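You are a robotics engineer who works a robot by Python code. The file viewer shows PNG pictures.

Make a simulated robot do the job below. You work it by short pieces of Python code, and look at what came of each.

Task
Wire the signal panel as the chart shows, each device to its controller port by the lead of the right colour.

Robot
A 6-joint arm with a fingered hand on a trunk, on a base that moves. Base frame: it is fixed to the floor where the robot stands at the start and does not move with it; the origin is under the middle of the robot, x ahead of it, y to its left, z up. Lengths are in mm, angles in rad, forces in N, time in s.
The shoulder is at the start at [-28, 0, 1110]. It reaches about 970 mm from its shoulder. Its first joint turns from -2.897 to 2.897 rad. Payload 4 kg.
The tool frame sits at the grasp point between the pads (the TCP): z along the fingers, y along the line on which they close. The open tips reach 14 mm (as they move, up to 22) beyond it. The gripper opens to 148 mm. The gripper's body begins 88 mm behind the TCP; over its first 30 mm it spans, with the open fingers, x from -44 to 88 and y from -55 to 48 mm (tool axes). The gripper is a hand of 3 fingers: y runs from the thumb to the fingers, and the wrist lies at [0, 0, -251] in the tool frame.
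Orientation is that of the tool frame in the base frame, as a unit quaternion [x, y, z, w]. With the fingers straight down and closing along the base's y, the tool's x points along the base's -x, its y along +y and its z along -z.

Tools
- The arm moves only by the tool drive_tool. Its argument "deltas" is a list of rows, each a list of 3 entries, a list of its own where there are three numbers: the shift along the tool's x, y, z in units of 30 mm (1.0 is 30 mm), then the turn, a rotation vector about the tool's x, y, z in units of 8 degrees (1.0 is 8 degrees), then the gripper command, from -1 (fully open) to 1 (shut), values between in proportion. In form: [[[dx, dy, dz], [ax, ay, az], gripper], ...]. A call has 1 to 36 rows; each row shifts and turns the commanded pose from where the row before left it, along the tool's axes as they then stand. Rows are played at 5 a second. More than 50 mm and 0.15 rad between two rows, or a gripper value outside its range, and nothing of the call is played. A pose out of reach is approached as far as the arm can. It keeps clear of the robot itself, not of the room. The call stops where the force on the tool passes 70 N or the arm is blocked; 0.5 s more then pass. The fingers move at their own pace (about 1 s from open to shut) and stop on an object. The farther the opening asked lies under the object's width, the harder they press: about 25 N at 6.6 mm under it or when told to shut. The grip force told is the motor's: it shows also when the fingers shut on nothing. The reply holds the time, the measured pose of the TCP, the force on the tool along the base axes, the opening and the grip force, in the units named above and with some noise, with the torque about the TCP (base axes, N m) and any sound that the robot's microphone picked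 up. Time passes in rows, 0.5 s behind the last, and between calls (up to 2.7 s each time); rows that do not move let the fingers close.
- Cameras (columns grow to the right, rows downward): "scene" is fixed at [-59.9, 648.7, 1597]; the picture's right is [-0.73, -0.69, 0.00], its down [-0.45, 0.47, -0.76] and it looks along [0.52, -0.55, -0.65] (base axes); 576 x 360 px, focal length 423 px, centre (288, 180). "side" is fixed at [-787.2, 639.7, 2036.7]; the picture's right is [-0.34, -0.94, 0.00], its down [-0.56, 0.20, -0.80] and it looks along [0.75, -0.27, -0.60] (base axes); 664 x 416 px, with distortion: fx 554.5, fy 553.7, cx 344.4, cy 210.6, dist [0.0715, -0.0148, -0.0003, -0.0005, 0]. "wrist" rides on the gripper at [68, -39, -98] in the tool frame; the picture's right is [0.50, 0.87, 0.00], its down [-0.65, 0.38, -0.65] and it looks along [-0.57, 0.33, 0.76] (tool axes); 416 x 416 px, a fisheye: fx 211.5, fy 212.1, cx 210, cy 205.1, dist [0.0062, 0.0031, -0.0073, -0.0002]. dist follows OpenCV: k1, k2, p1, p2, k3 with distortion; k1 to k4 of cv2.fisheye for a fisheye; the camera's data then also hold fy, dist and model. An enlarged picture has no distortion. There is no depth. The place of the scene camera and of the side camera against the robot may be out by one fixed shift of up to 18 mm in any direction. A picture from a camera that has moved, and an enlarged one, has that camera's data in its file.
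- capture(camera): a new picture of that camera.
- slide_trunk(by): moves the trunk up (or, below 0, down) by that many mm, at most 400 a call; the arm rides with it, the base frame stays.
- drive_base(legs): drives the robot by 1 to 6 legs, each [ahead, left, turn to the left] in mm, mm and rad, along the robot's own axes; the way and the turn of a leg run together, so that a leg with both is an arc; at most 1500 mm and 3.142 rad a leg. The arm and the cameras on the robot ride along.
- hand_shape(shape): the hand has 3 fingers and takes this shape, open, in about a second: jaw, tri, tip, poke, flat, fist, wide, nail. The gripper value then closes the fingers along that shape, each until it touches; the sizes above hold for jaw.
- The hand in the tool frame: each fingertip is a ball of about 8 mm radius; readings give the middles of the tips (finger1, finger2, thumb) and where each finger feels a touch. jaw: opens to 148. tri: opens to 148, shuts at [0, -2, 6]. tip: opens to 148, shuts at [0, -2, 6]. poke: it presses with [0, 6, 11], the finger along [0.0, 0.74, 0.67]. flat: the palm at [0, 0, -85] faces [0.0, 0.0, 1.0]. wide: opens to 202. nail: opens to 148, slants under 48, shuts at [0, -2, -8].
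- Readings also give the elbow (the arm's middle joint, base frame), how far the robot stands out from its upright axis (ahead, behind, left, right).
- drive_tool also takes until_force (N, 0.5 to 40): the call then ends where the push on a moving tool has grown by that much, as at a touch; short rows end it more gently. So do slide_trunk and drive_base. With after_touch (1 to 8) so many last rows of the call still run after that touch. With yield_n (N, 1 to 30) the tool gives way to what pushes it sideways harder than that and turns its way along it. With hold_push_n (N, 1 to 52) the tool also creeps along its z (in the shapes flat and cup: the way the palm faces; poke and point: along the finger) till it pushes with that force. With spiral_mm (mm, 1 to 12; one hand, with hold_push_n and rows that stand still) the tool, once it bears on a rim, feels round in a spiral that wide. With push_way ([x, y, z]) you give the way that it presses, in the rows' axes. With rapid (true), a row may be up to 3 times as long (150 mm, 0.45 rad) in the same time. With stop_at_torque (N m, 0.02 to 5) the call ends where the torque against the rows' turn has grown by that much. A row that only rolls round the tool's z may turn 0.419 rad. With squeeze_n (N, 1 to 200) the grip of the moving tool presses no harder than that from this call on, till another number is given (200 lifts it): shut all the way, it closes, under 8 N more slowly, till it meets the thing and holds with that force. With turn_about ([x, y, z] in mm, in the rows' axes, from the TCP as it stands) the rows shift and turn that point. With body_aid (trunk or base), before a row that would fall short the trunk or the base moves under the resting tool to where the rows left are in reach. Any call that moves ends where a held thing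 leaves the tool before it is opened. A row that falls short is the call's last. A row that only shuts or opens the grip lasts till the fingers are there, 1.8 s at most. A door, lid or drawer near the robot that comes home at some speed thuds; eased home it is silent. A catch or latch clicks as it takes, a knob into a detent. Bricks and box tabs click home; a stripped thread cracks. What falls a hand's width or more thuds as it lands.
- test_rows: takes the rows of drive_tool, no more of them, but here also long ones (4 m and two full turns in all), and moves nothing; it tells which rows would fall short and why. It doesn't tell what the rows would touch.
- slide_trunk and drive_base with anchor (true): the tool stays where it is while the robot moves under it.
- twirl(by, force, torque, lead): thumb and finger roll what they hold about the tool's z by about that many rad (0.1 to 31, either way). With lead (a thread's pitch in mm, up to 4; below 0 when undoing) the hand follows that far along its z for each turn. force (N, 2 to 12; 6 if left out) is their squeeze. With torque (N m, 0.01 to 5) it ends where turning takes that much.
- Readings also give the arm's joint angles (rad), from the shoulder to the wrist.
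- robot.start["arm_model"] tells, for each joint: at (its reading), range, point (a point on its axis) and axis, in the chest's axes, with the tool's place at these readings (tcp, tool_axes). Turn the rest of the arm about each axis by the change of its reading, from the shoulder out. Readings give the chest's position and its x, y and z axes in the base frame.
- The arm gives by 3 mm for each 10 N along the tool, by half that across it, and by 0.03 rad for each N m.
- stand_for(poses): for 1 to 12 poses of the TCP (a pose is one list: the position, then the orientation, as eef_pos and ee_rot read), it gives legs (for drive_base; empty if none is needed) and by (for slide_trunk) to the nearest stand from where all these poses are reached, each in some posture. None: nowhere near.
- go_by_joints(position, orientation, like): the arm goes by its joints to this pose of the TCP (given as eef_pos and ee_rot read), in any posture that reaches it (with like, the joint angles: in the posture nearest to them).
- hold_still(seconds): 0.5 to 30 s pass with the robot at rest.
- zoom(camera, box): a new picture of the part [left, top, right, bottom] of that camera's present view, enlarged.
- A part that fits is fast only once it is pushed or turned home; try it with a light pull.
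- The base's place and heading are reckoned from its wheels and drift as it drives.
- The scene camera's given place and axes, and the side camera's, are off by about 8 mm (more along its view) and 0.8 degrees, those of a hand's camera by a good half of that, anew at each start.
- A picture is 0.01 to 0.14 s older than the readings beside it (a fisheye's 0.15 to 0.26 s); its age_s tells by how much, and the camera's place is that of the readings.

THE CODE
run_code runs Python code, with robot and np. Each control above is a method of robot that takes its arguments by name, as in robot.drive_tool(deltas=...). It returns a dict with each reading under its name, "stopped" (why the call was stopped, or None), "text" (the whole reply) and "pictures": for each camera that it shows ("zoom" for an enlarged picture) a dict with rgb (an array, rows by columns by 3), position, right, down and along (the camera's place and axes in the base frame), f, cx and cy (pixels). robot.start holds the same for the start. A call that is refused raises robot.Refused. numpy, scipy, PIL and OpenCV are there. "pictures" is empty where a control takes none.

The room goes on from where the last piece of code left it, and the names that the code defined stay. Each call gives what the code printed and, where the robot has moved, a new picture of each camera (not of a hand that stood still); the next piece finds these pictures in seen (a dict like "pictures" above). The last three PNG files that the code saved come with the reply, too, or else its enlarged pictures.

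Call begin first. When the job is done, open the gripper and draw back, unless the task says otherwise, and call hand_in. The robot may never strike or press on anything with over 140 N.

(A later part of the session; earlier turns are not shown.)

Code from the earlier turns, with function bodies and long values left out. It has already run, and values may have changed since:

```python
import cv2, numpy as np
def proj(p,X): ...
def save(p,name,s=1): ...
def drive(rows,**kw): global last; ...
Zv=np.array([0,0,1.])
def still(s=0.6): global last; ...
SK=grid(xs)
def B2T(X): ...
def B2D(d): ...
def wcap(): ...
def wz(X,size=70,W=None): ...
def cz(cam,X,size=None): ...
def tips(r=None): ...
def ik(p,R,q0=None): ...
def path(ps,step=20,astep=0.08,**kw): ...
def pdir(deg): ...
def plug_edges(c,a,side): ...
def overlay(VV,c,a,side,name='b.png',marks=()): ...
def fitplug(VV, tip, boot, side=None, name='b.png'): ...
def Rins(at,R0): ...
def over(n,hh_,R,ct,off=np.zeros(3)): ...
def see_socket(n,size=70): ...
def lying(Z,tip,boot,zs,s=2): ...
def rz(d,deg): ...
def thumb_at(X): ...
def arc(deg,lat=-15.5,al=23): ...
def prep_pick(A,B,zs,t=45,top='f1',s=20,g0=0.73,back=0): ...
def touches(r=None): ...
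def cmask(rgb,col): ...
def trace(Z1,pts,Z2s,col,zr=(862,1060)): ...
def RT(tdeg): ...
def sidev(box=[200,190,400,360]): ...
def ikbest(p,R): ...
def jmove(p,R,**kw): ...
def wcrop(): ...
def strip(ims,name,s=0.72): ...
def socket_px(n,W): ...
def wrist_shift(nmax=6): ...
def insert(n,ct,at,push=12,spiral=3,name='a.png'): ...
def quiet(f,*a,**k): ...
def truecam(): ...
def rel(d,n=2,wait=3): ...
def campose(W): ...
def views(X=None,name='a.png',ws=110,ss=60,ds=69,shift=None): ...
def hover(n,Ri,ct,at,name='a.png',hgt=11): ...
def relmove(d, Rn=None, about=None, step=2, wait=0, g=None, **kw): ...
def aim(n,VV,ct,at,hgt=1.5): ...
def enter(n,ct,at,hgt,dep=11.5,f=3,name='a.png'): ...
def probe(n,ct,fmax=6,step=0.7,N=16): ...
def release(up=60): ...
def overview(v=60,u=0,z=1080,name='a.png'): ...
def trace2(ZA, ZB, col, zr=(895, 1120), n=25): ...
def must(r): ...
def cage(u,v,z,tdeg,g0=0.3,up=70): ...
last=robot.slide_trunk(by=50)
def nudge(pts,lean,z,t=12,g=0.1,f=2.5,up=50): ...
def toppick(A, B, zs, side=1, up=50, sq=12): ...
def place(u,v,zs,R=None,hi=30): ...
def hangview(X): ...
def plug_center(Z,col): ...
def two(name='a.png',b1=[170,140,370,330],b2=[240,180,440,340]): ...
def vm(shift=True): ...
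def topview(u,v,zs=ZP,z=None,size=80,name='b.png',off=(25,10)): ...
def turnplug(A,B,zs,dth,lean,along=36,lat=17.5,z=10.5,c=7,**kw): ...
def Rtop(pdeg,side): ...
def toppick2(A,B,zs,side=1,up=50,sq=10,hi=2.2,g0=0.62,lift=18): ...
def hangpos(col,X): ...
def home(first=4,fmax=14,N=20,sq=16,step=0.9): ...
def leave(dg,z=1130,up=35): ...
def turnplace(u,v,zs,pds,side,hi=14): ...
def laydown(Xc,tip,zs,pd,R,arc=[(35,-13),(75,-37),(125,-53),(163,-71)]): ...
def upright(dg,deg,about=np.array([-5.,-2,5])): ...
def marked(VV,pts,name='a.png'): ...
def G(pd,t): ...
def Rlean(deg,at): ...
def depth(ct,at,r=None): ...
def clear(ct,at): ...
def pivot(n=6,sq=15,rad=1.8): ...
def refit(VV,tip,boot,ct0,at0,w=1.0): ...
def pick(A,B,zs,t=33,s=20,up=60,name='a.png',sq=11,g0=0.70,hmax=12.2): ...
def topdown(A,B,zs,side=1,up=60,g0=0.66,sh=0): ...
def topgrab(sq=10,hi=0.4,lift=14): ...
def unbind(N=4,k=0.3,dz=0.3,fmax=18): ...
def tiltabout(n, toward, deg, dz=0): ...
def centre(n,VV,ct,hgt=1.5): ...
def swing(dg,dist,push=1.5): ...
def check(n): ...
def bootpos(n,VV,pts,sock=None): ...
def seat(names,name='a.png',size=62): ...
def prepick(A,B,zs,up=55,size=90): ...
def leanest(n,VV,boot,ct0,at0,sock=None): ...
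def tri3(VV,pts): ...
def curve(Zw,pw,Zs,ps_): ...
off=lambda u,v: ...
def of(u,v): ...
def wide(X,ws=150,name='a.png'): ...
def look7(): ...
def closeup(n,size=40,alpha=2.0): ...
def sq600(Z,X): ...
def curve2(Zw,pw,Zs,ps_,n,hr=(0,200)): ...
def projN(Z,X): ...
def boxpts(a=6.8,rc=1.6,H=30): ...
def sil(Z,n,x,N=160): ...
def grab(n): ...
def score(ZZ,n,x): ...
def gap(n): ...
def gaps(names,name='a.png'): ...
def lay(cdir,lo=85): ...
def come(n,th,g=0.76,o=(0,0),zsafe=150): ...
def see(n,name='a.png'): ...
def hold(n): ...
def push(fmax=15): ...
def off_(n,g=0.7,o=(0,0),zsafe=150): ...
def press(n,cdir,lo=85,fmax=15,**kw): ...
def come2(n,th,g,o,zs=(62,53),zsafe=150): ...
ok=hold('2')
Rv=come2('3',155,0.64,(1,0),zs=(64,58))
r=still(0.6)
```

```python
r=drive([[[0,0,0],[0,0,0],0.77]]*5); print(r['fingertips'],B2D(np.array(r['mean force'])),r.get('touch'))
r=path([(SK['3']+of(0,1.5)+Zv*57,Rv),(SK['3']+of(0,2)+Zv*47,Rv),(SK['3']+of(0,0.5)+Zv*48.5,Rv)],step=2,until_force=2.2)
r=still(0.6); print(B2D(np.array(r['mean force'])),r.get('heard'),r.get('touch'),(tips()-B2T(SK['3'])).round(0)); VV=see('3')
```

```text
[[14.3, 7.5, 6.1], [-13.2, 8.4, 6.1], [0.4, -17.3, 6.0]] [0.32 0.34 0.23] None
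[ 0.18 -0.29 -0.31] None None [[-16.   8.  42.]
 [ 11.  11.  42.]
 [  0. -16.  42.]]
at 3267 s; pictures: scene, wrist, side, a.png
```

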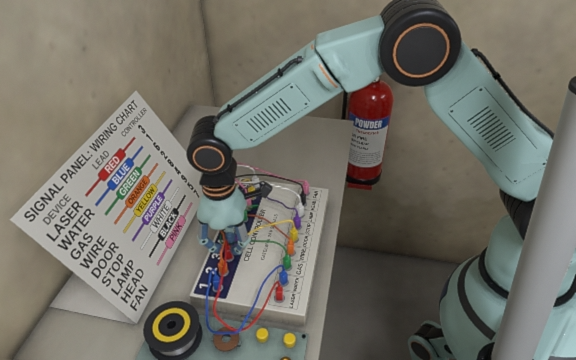

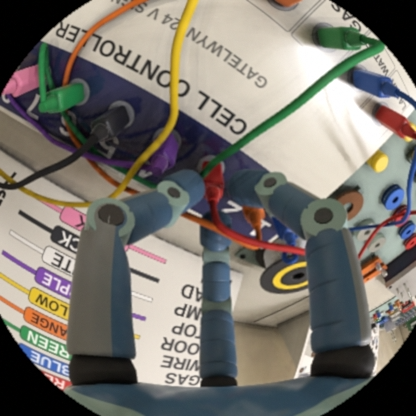

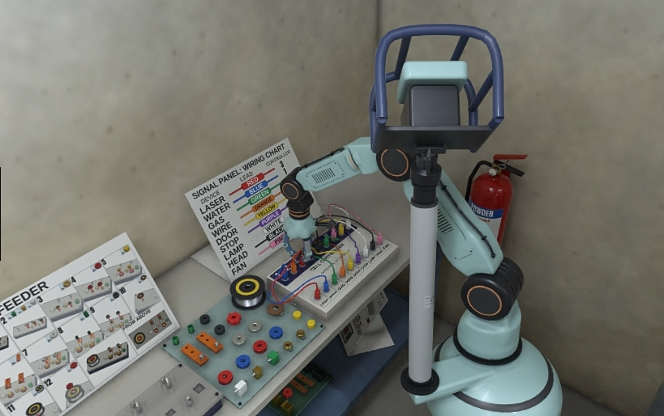

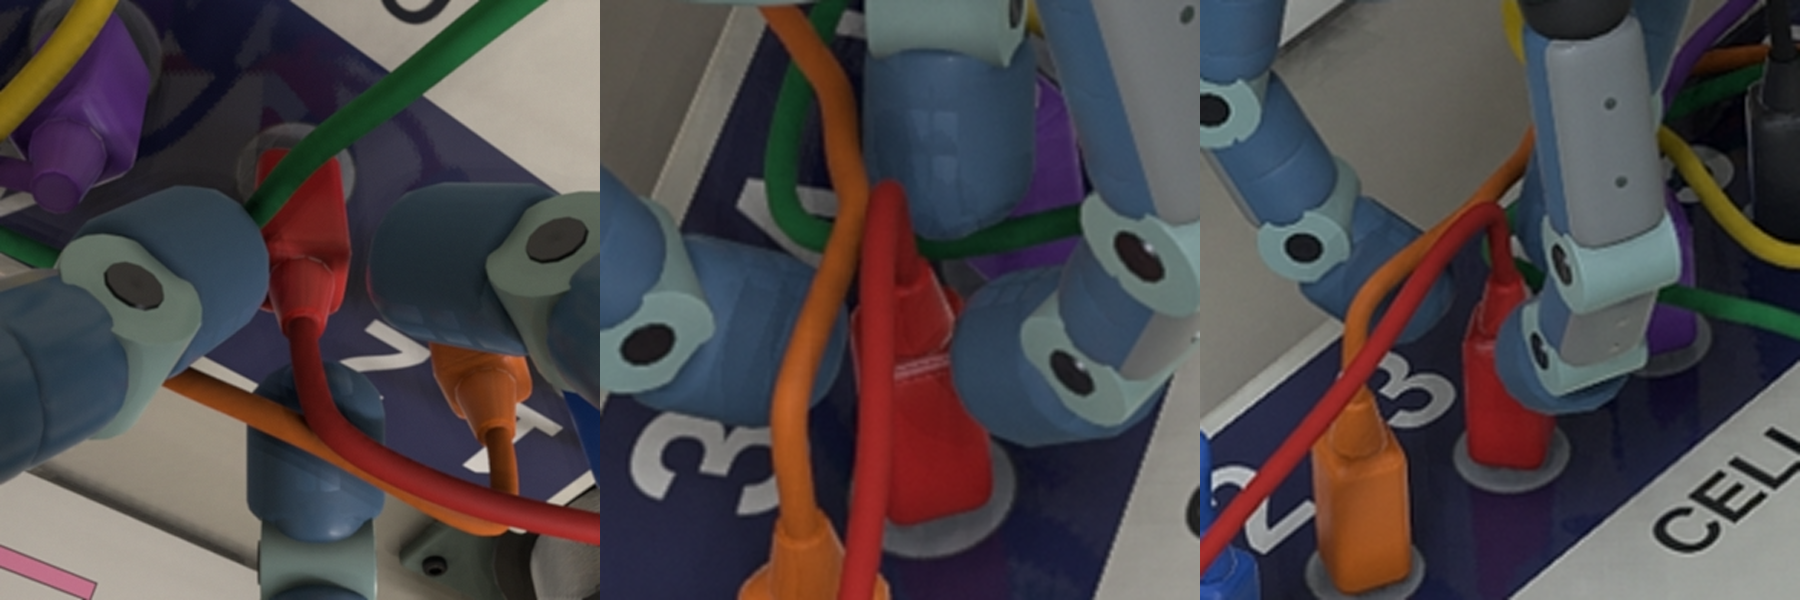

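```python
ok=hold('3'); print(ok)
if ok:
    push(15); see('3','b.png')
    F=last['mean force'][2]; relmove(Zv*min(F*0.3,5),step=1.6,wait=1,squeeze_n=6)
    drive([[[0,0,0],[0,0,0],0.76]]*5)
    r=path([(SK['3']+of(0,0)+Zv*56,Rv)],step=2,until_force=2.5); drive([[[0,0,0],[0,0,0],0.62]]*4)
    r=must(path([(SK['3']+of(1,0)+Zv*68,Rv),(SK['3']+of(1,0)+Zv*105,Rv),(SK['3']+of(0,0)+Zv*180,Rv)],step=4,until_force=2.5)); print(r.get('heard'),r.get('touch'))
    g=gaps(['1','2','3','4'],'a.png')
else: see('3')
```

```text
closed [ 0.24 -0.14  1.74] 4.5 [10.1  9.   8.3] [[3.3, 1.9, 7.6], [-3.2, 2.1, 6.8], [0.8, -1.8, 7.8]]
True
pushed 5 -2.0 [ 0.68 -2.34 15.61] [] 12.8 [[2.6, 2.2, 7.3], [-3.0, 2.2, 8.3], [-0.1, -2.6, 7.7]]
None None
1 gap 0.53 yaw 16 off [-0.1 -0.3] tilt [-1.6  1.6]
2 gap 0.99 yaw 60 off [-0.  -0.1] tilt [-0.3 -0.2]
3 gap 0.44 yaw 31 off [ 0.1 -0.1] tilt [-1.1  1. ]
4 gap 1.25 yaw 58 off [ 0. -0.] tilt [-0.9  2.5]
at 3288 s; pictures: scene, wrist, side, b.png, a.png
```

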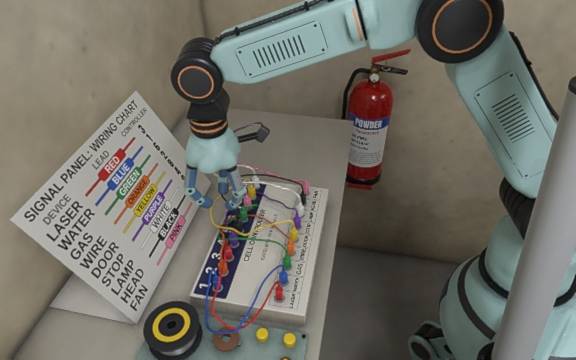

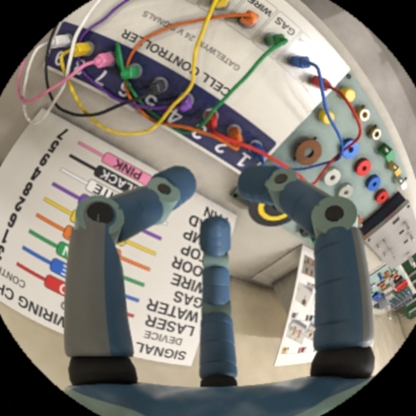

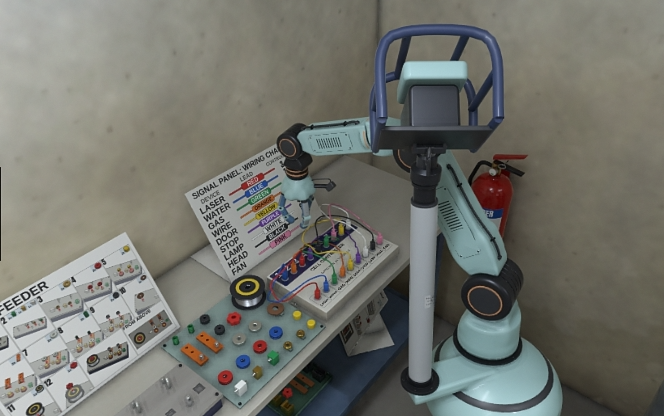

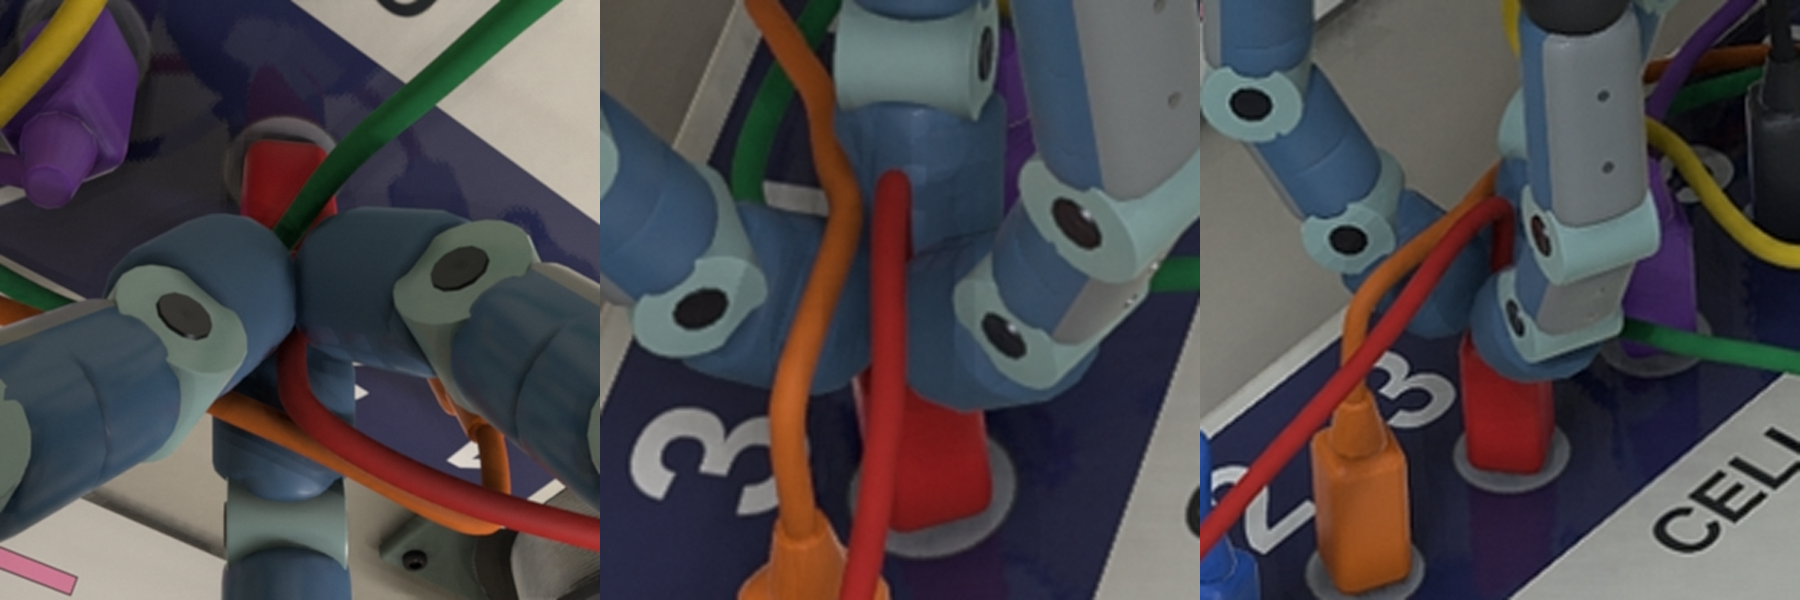

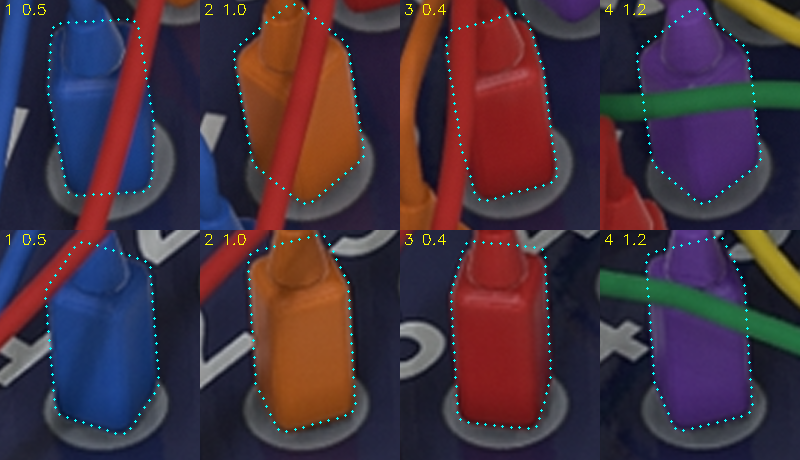

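```python
Rv=come2('7',128,0.77,(0,1),zs=(62,49),zsafe=175); VV=see('7')
```

```text
7 down [ 0.12  0.21 -0.05] None None [[-10.  15.  43.]
 [ 16.   5.  44.]
 [ -7. -12.  45.]]
at 3298 s; pictures: scene, wrist, side, a.png
```

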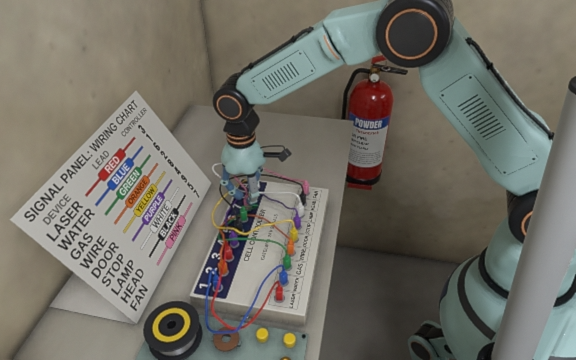

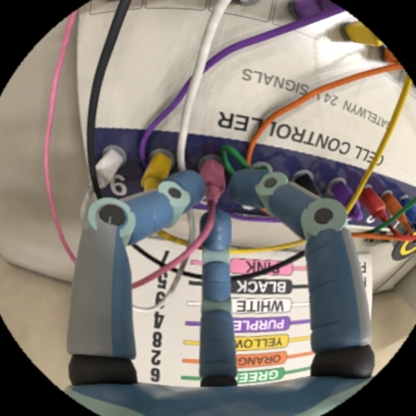

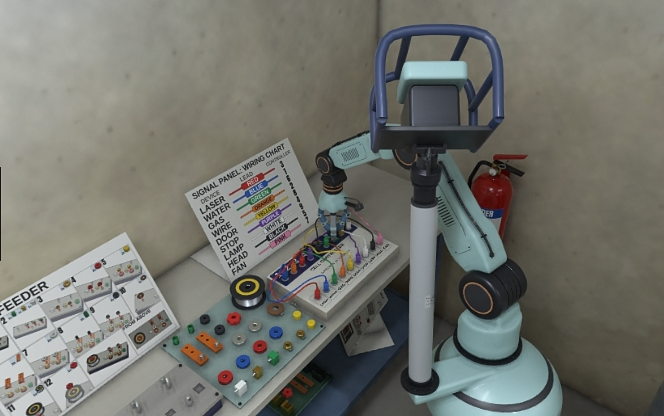

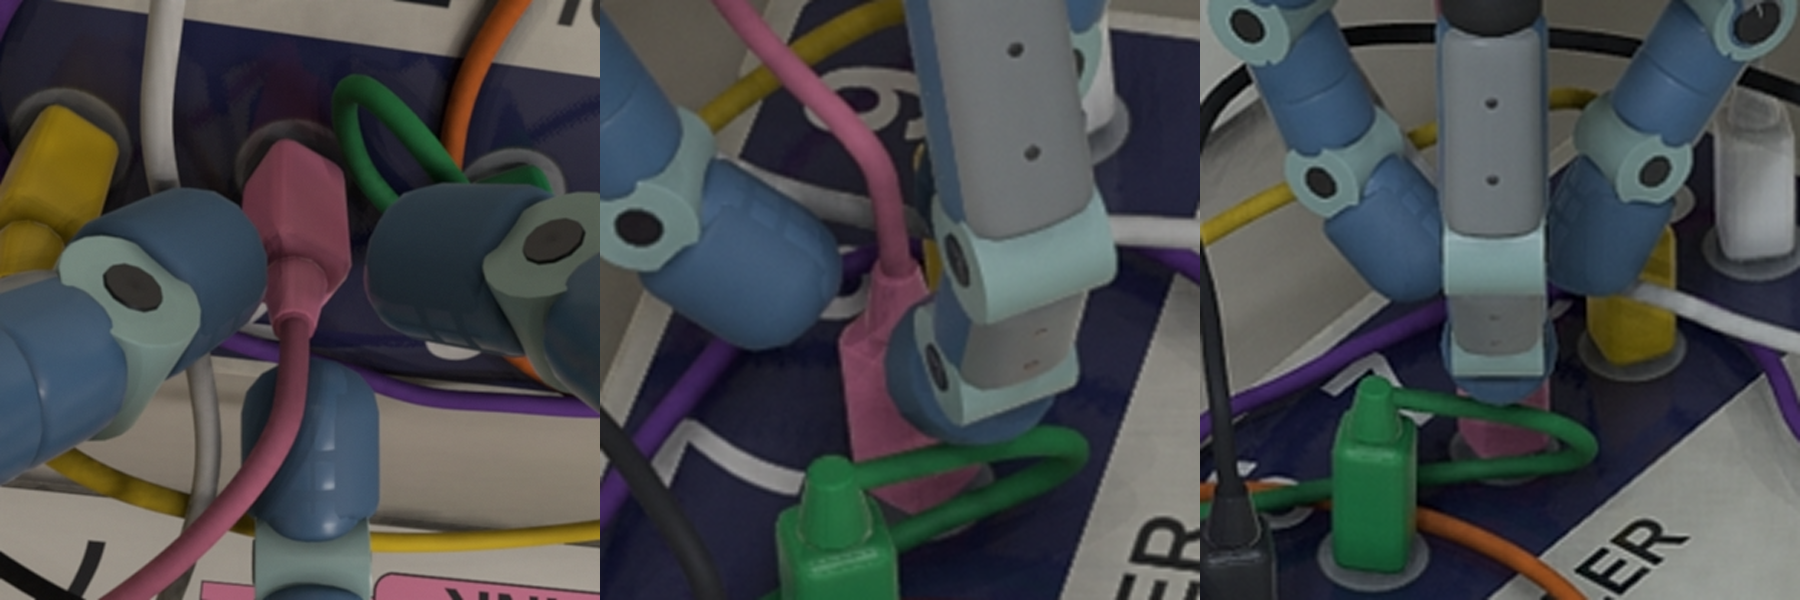

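```python
ok=hold('7'); print(ok)
if ok:
    push(15); see('7','b.png'); off_('7',g=0.72,zsafe=185)
    g=gaps(['5','6','7','8','9'],'a.png')
else: see('7')
```

```text
closed [-0.15 -0.19  1.22] 5.4 [ 8.2 10.8  8.1] [[1.4, 1.9, 7.8], [-4.0, 1.7, 8.1], [-0.2, -2.4, 7.8]]
True
pushed 5 -2.6 [-0.79  0.53 16.2 ] [] 13.2 [[1.2, 2.2, 6.5], [-4.7, 3.4, 6.7], [-0.8, -1.8, 6.9]]
clear [None] None None
5 gap 1.14 yaw 48 off [0.3 0.1] tilt [ 0.1 -0.1]
6 gap 0.83 yaw 30 off [-0.1 -0.2] tilt [-1.8  0.2]
7 gap 0.78 yaw 63 off [0.1 0. ] tilt [ 0.  -0.4]
8 gap 0.71 yaw 60 off [ 0.2 -0.2] tilt [ 0.8 -0.7]
9 gap 1.32 yaw 48 off [ 0.3 -0.1] tilt [0.9 0.4]
at 3318 s; pictures: scene, wrist, side, b.png, a.png
```

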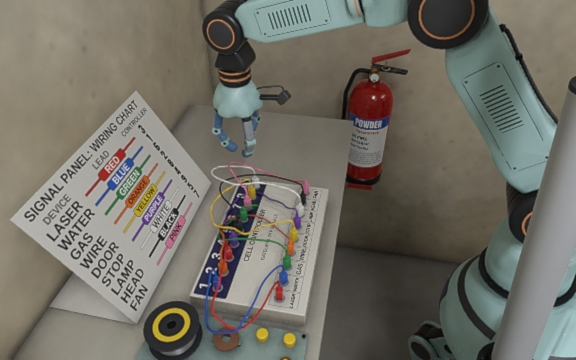

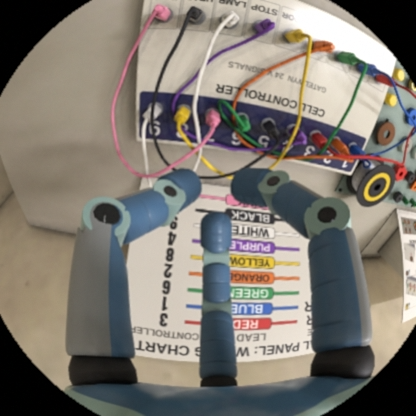

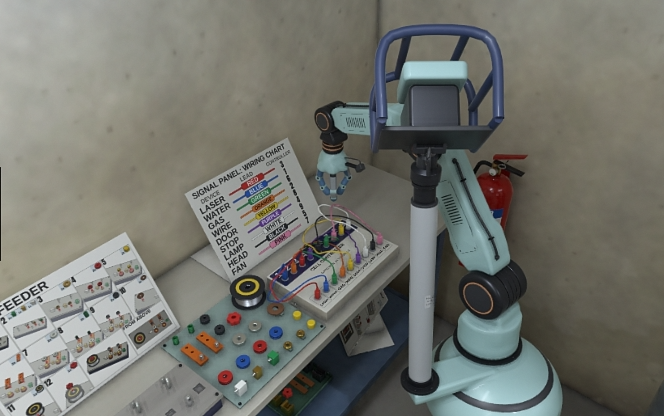

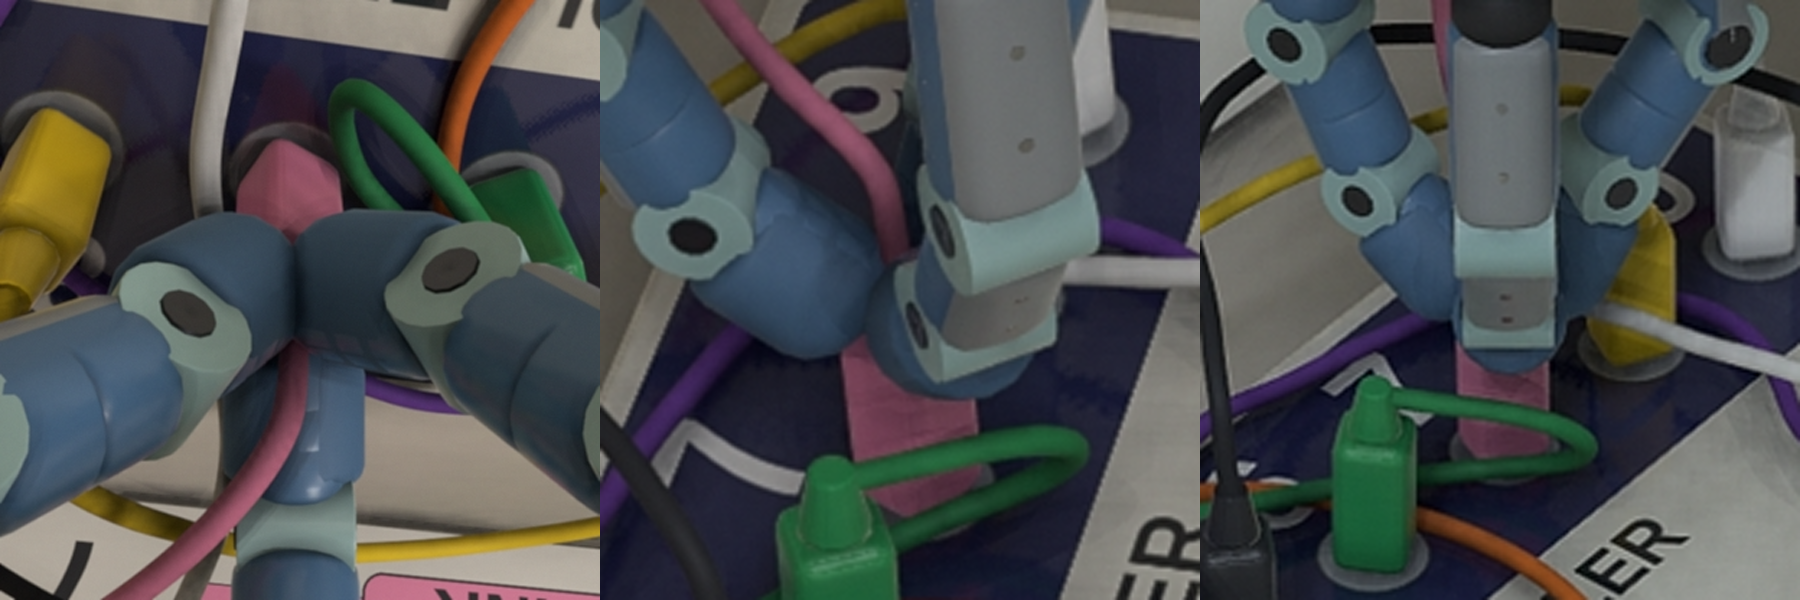

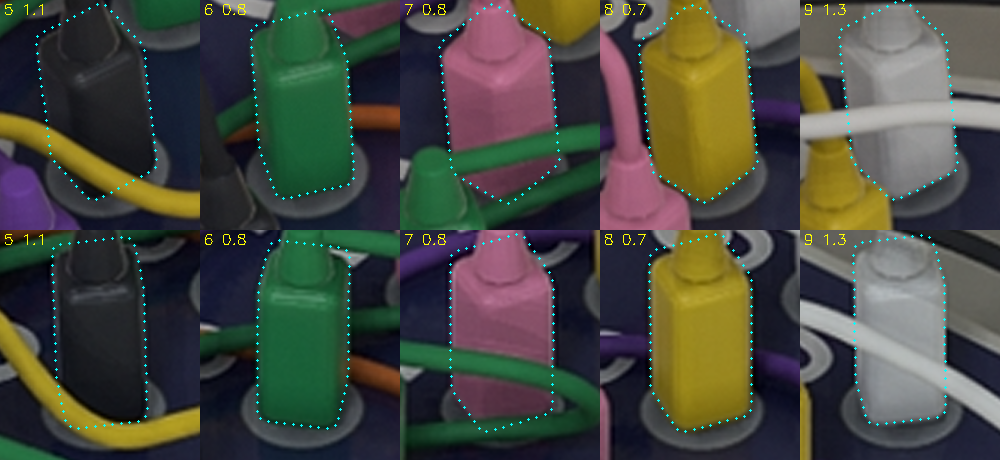

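```python
must(path([(SK['FAN']+of(0,0)+Zv*185,G(160,0))],step=12,astep=0.1))
if press('FAN',-20): g=gaps(['LAMP','HEAD','FAN'],'a.png')
```

```text
FAN down [-0.   -0.06  0.08] None None [ 0.17  0.98 41.98]
closed [ 0.14 -0.03  0.36] 4.5 [ 8.  10.6  6.9] [[2.8, 1.7, 7.3], [-3.5, 3.4, 7.8], [0.4, -2.0, 8.4]]
pushed 5 -4.5 [ 1.8  -0.85 16.45] [] 13.4 [[2.1, 1.9, 6.8], [-3.3, 2.3, 8.3], [0.6, -1.5, 6.7]]
clear [None] None None
LAMP gap 0.91 yaw 50 off [0. 0.] tilt [0.  0.5]
HEAD gap 1.47 yaw 59 off [ 0.  -0.3] tilt [ 2.6 -1.6]
FAN gap 0.54 yaw 69 off [0.1 0. ] tilt [ 0.2 -1.2]
at 3347 s; pictures: scene, wrist, side, b.png, a.png
```

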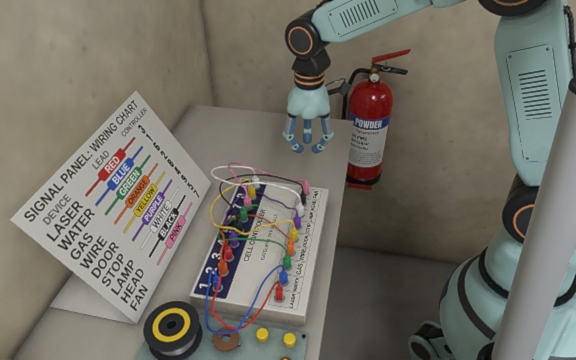

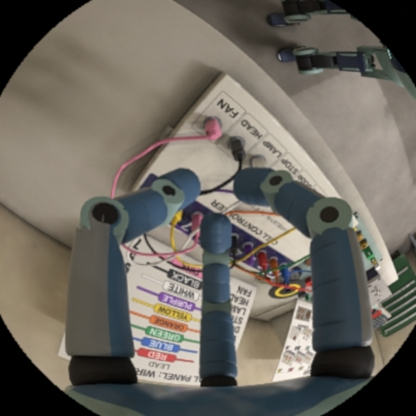

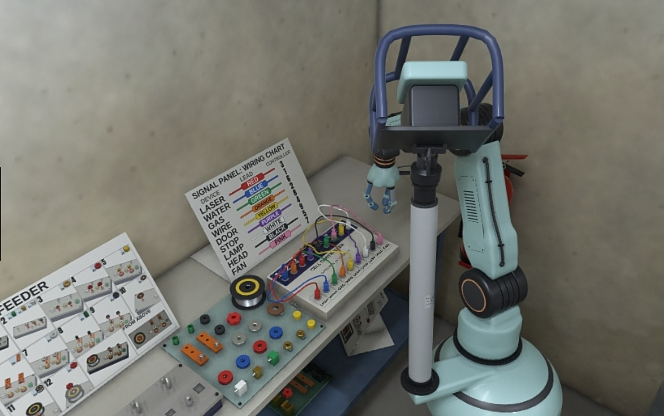

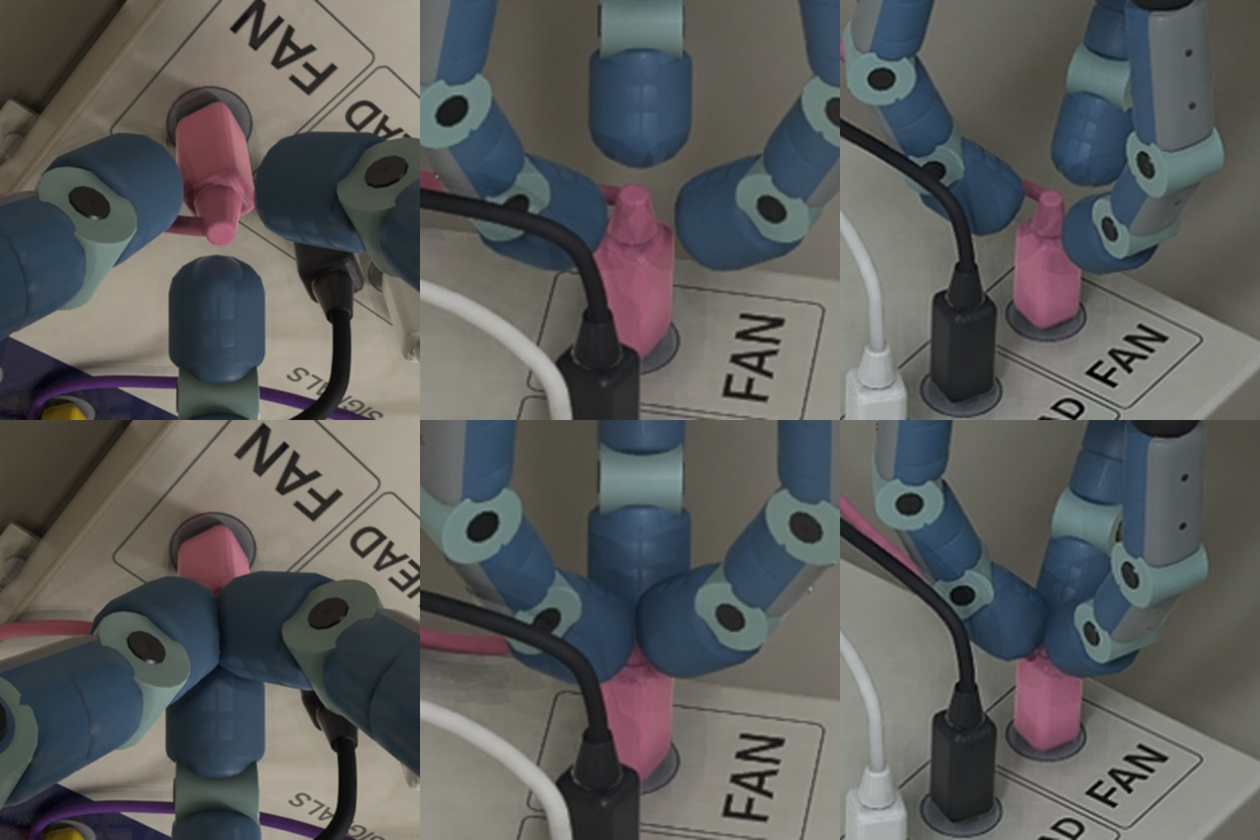

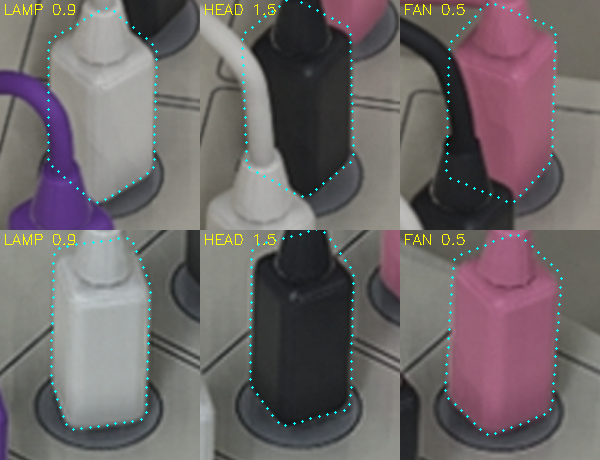

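```python
if press('HEAD',-20): g=gaps(['LAMP','HEAD','FAN'],'a.png')
```

```text
HEAD down [ 0.51 -0.13  0.17] None None [-0.23 -0.56 43.45]
closed [ 0.46 -0.17  1.61] 5.3 [7.6 8.8 8.9] [[2.2, 1.0, 8.5], [-2.8, 0.4, 8.4], [-0.6, -3.8, 7.7]]
pushed 4 -1.8 [-0.15  0.6  15.37] [] 12.4 [[2.4, 0.5, 6.9], [-3.2, 1.2, 7.6], [0.1, -3.2, 6.8]]
clear [None] None None
LAMP gap 0.71 yaw 50 off [ 0.  -0.1] tilt [-0.1  0.2]
HEAD gap 0.66 yaw 62 off [ 0.1 -0.3] tilt [ 1.4 -0.5]
FAN gap 0.63 yaw 69 off [0.1 0. ] tilt [ 0.2 -1.2]
at 3372 s; pictures: scene, wrist, side, b.png, a.png
```

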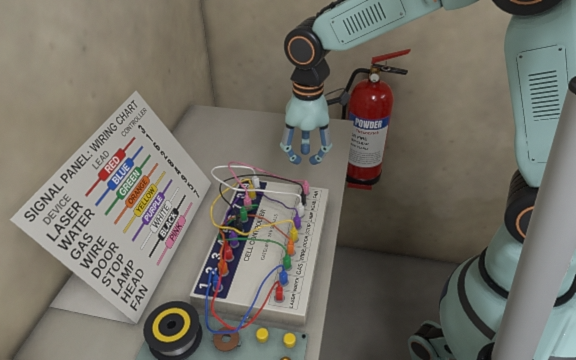

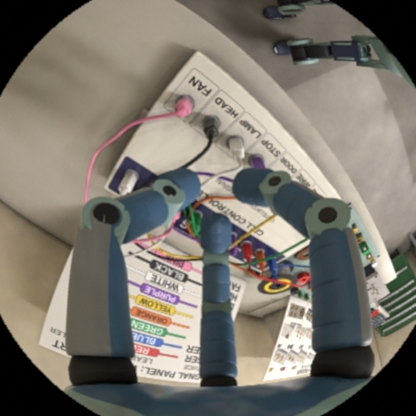

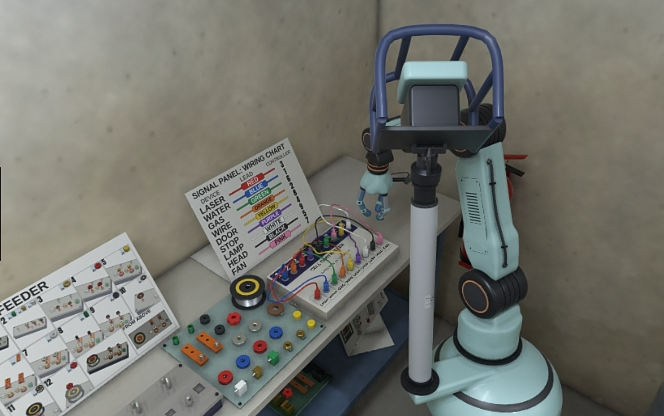

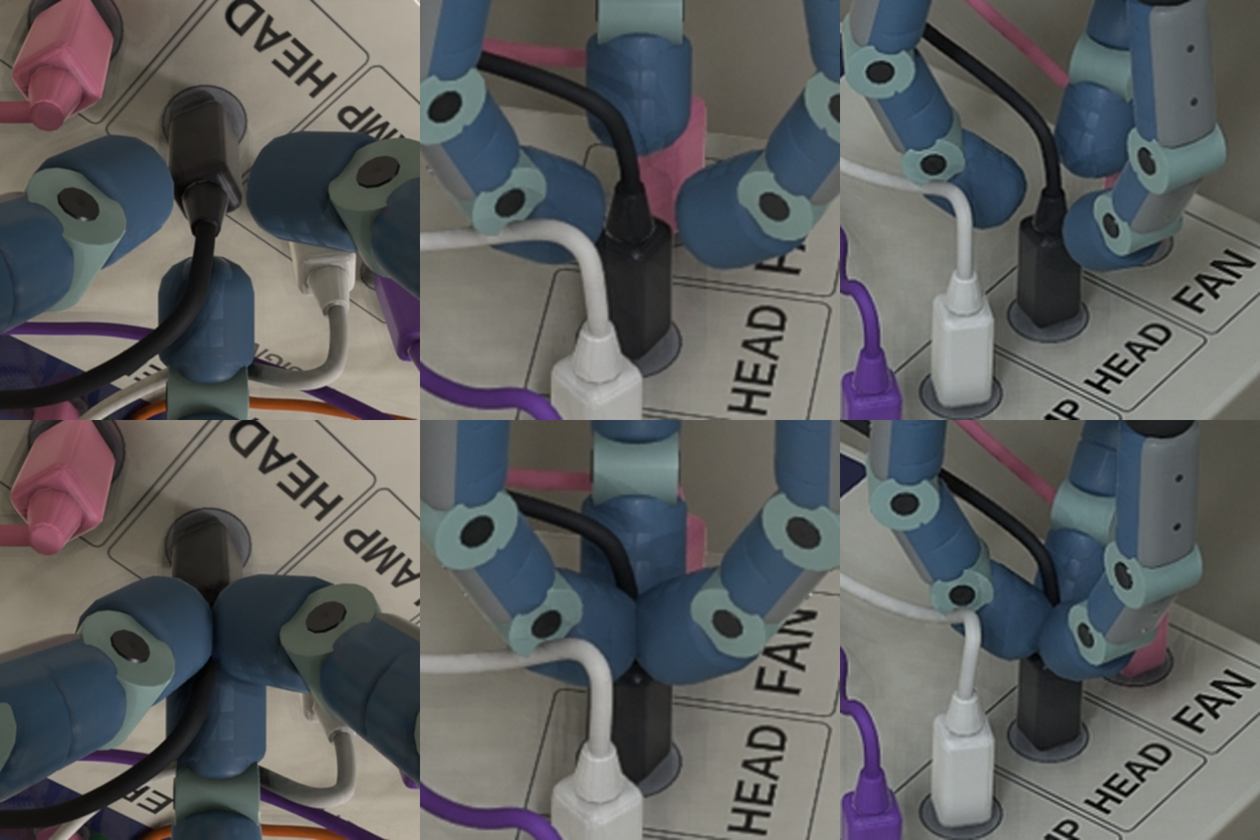

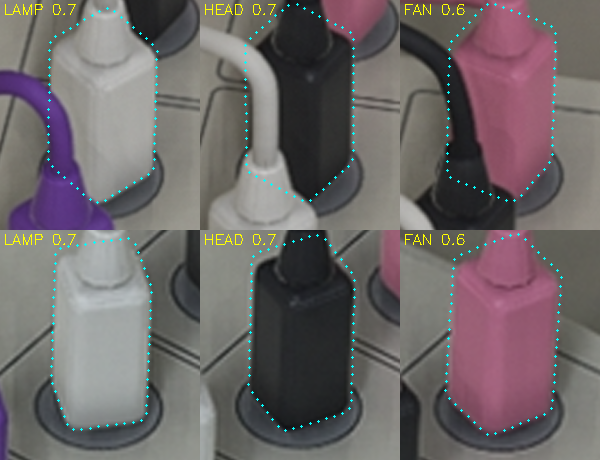

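```python
if press('WIRE',-50): g=gaps(['GAS','WIRE','DOOR'],'a.png')
```

```text
WIRE down [-0.08  0.18  0.  ] None None [-1.63 -0.55 45.28]
closed [ 0.11 -0.37  1.24] 3.2 [10.1  9.3  8.3] [[3.4, 2.1, 7.8], [-2.8, 2.2, 8.0], [0.5, -2.4, 7.9]]
pushed 4 -2.9 [-1.06 -0.66 15.67] [] 12.7 [[2.7, 2.3, 6.7], [-2.8, 2.9, 7.5], [1.2, -2.2, 7.6]]
clear [None] None None
GAS gap 0.85 yaw 50 off [ 0.2 -0. ] tilt [0.7 1.1]
WIRE gap 0.90 yaw 9 off [0.1 0.1] tilt [-0.7  1.2]
DOOR gap 0.76 yaw 48 off [ 0.1 -0. ] tilt [0.9 1. ]
at 3399 s; pictures: scene, wrist, side, b.png, a.png
```

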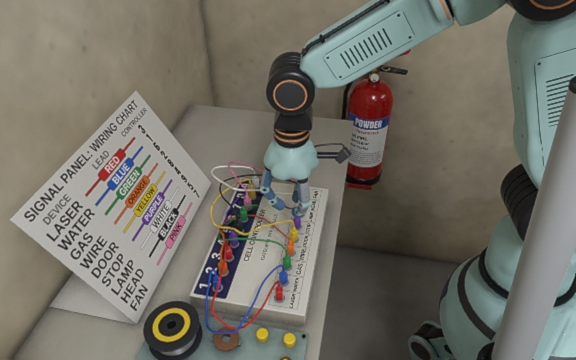

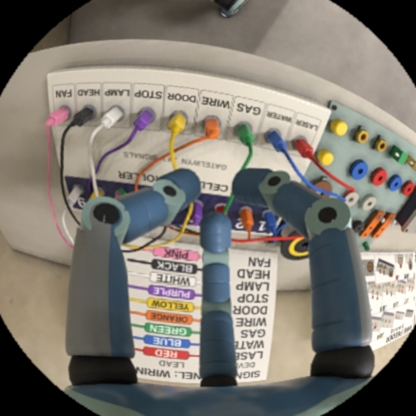

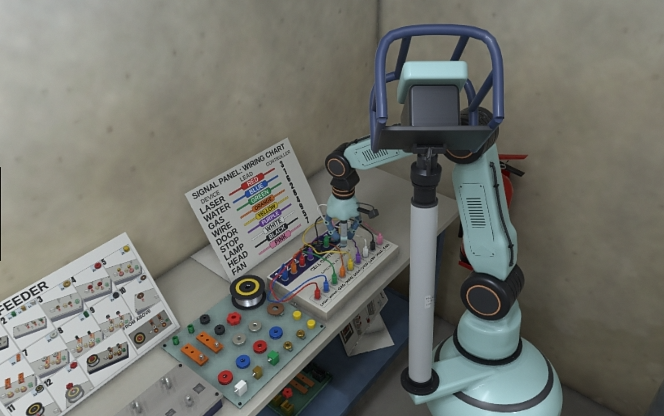

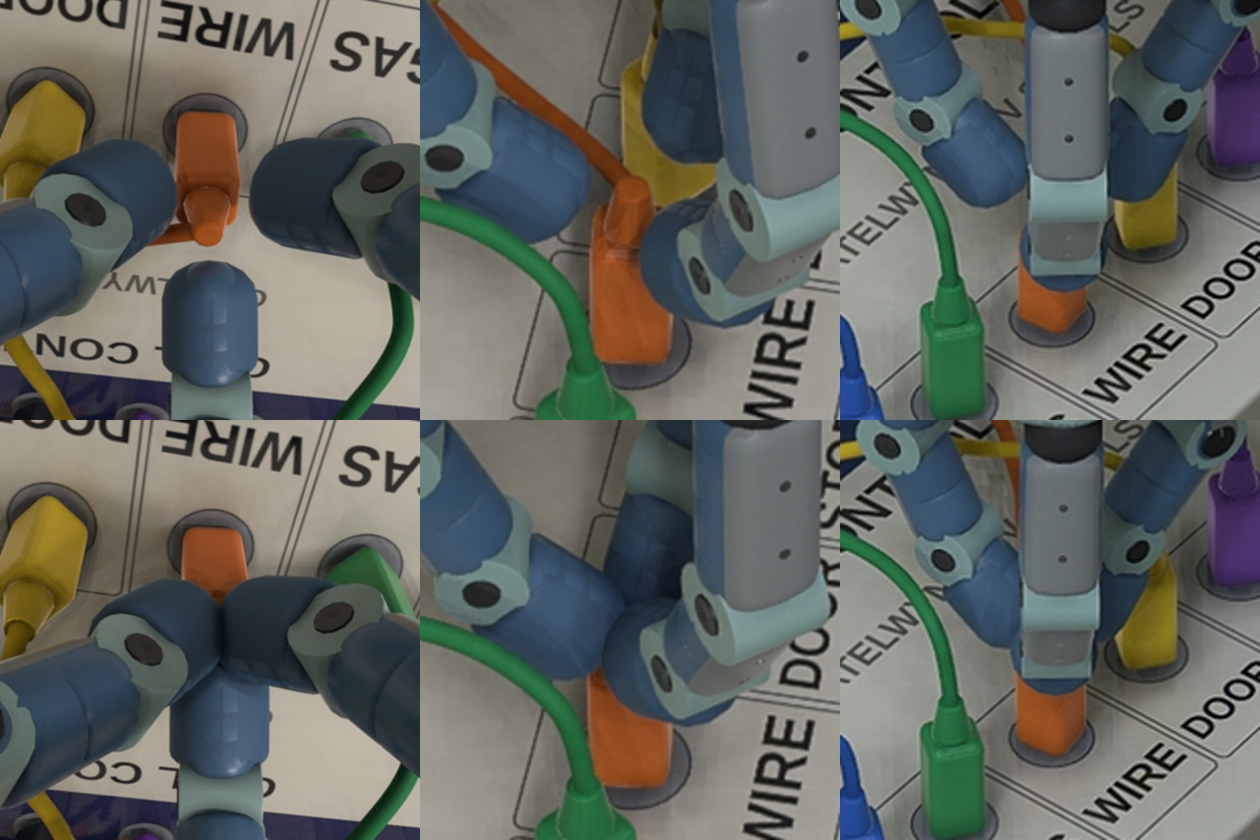

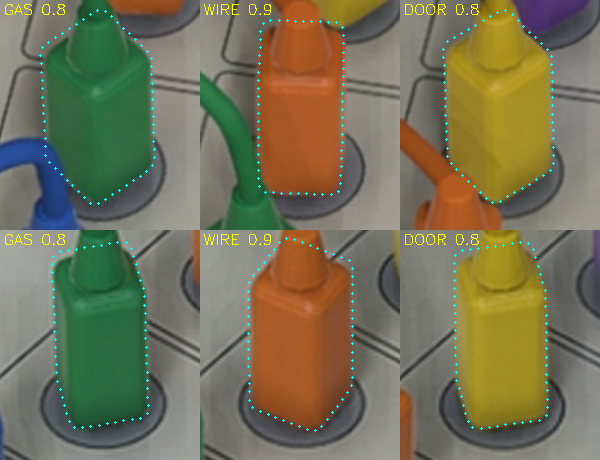

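```python
must(path([(SK['5']+of(-75,0)+Zv*150,G(120,0))],step=12,astep=0.1)); drive([[[0,0,0],[0,0,0],-0.4]]*5); still(1)
W=wcap(); ims=[]
for n in ('4','5','6'):
    Z=wz(SK[n]+Zv*18,50,W); im=cv2.convertScaleAbs(Z['rgb'],alpha=2.0,beta=10)
    for z in (0,40): cv2.drawMarker(im,tuple(np.round(proj(Z,SK[n]+Zv*z)).astype(int).tolist()),(255,255,0),cv2.MARKER_CROSS,7,1)
    ims.append(im)
save(np.hstack(ims),'a.png',1.4)
ims=[]
for cam,s in (('scene',60),('side',69)):
    Z=sq600(cz(cam,SK['5']+Zv*18,s),SK['5']+Zv*18); im=cv2.convertScaleAbs(Z['rgb'],alpha=2.2,beta=0)
    for z in (0,40): cv2.drawMarker(im,tuple(np.round(proj(Z,SK['5']+Zv*z)).astype(int).tolist()),(255,255,0),cv2.MARKER_CROSS,9,1)
    ims.append(im)
save(np.hstack(ims),'b.png',1.4)
```

```text
at 3403 s; pictures: scene, wrist, side, a.png, b.png
```

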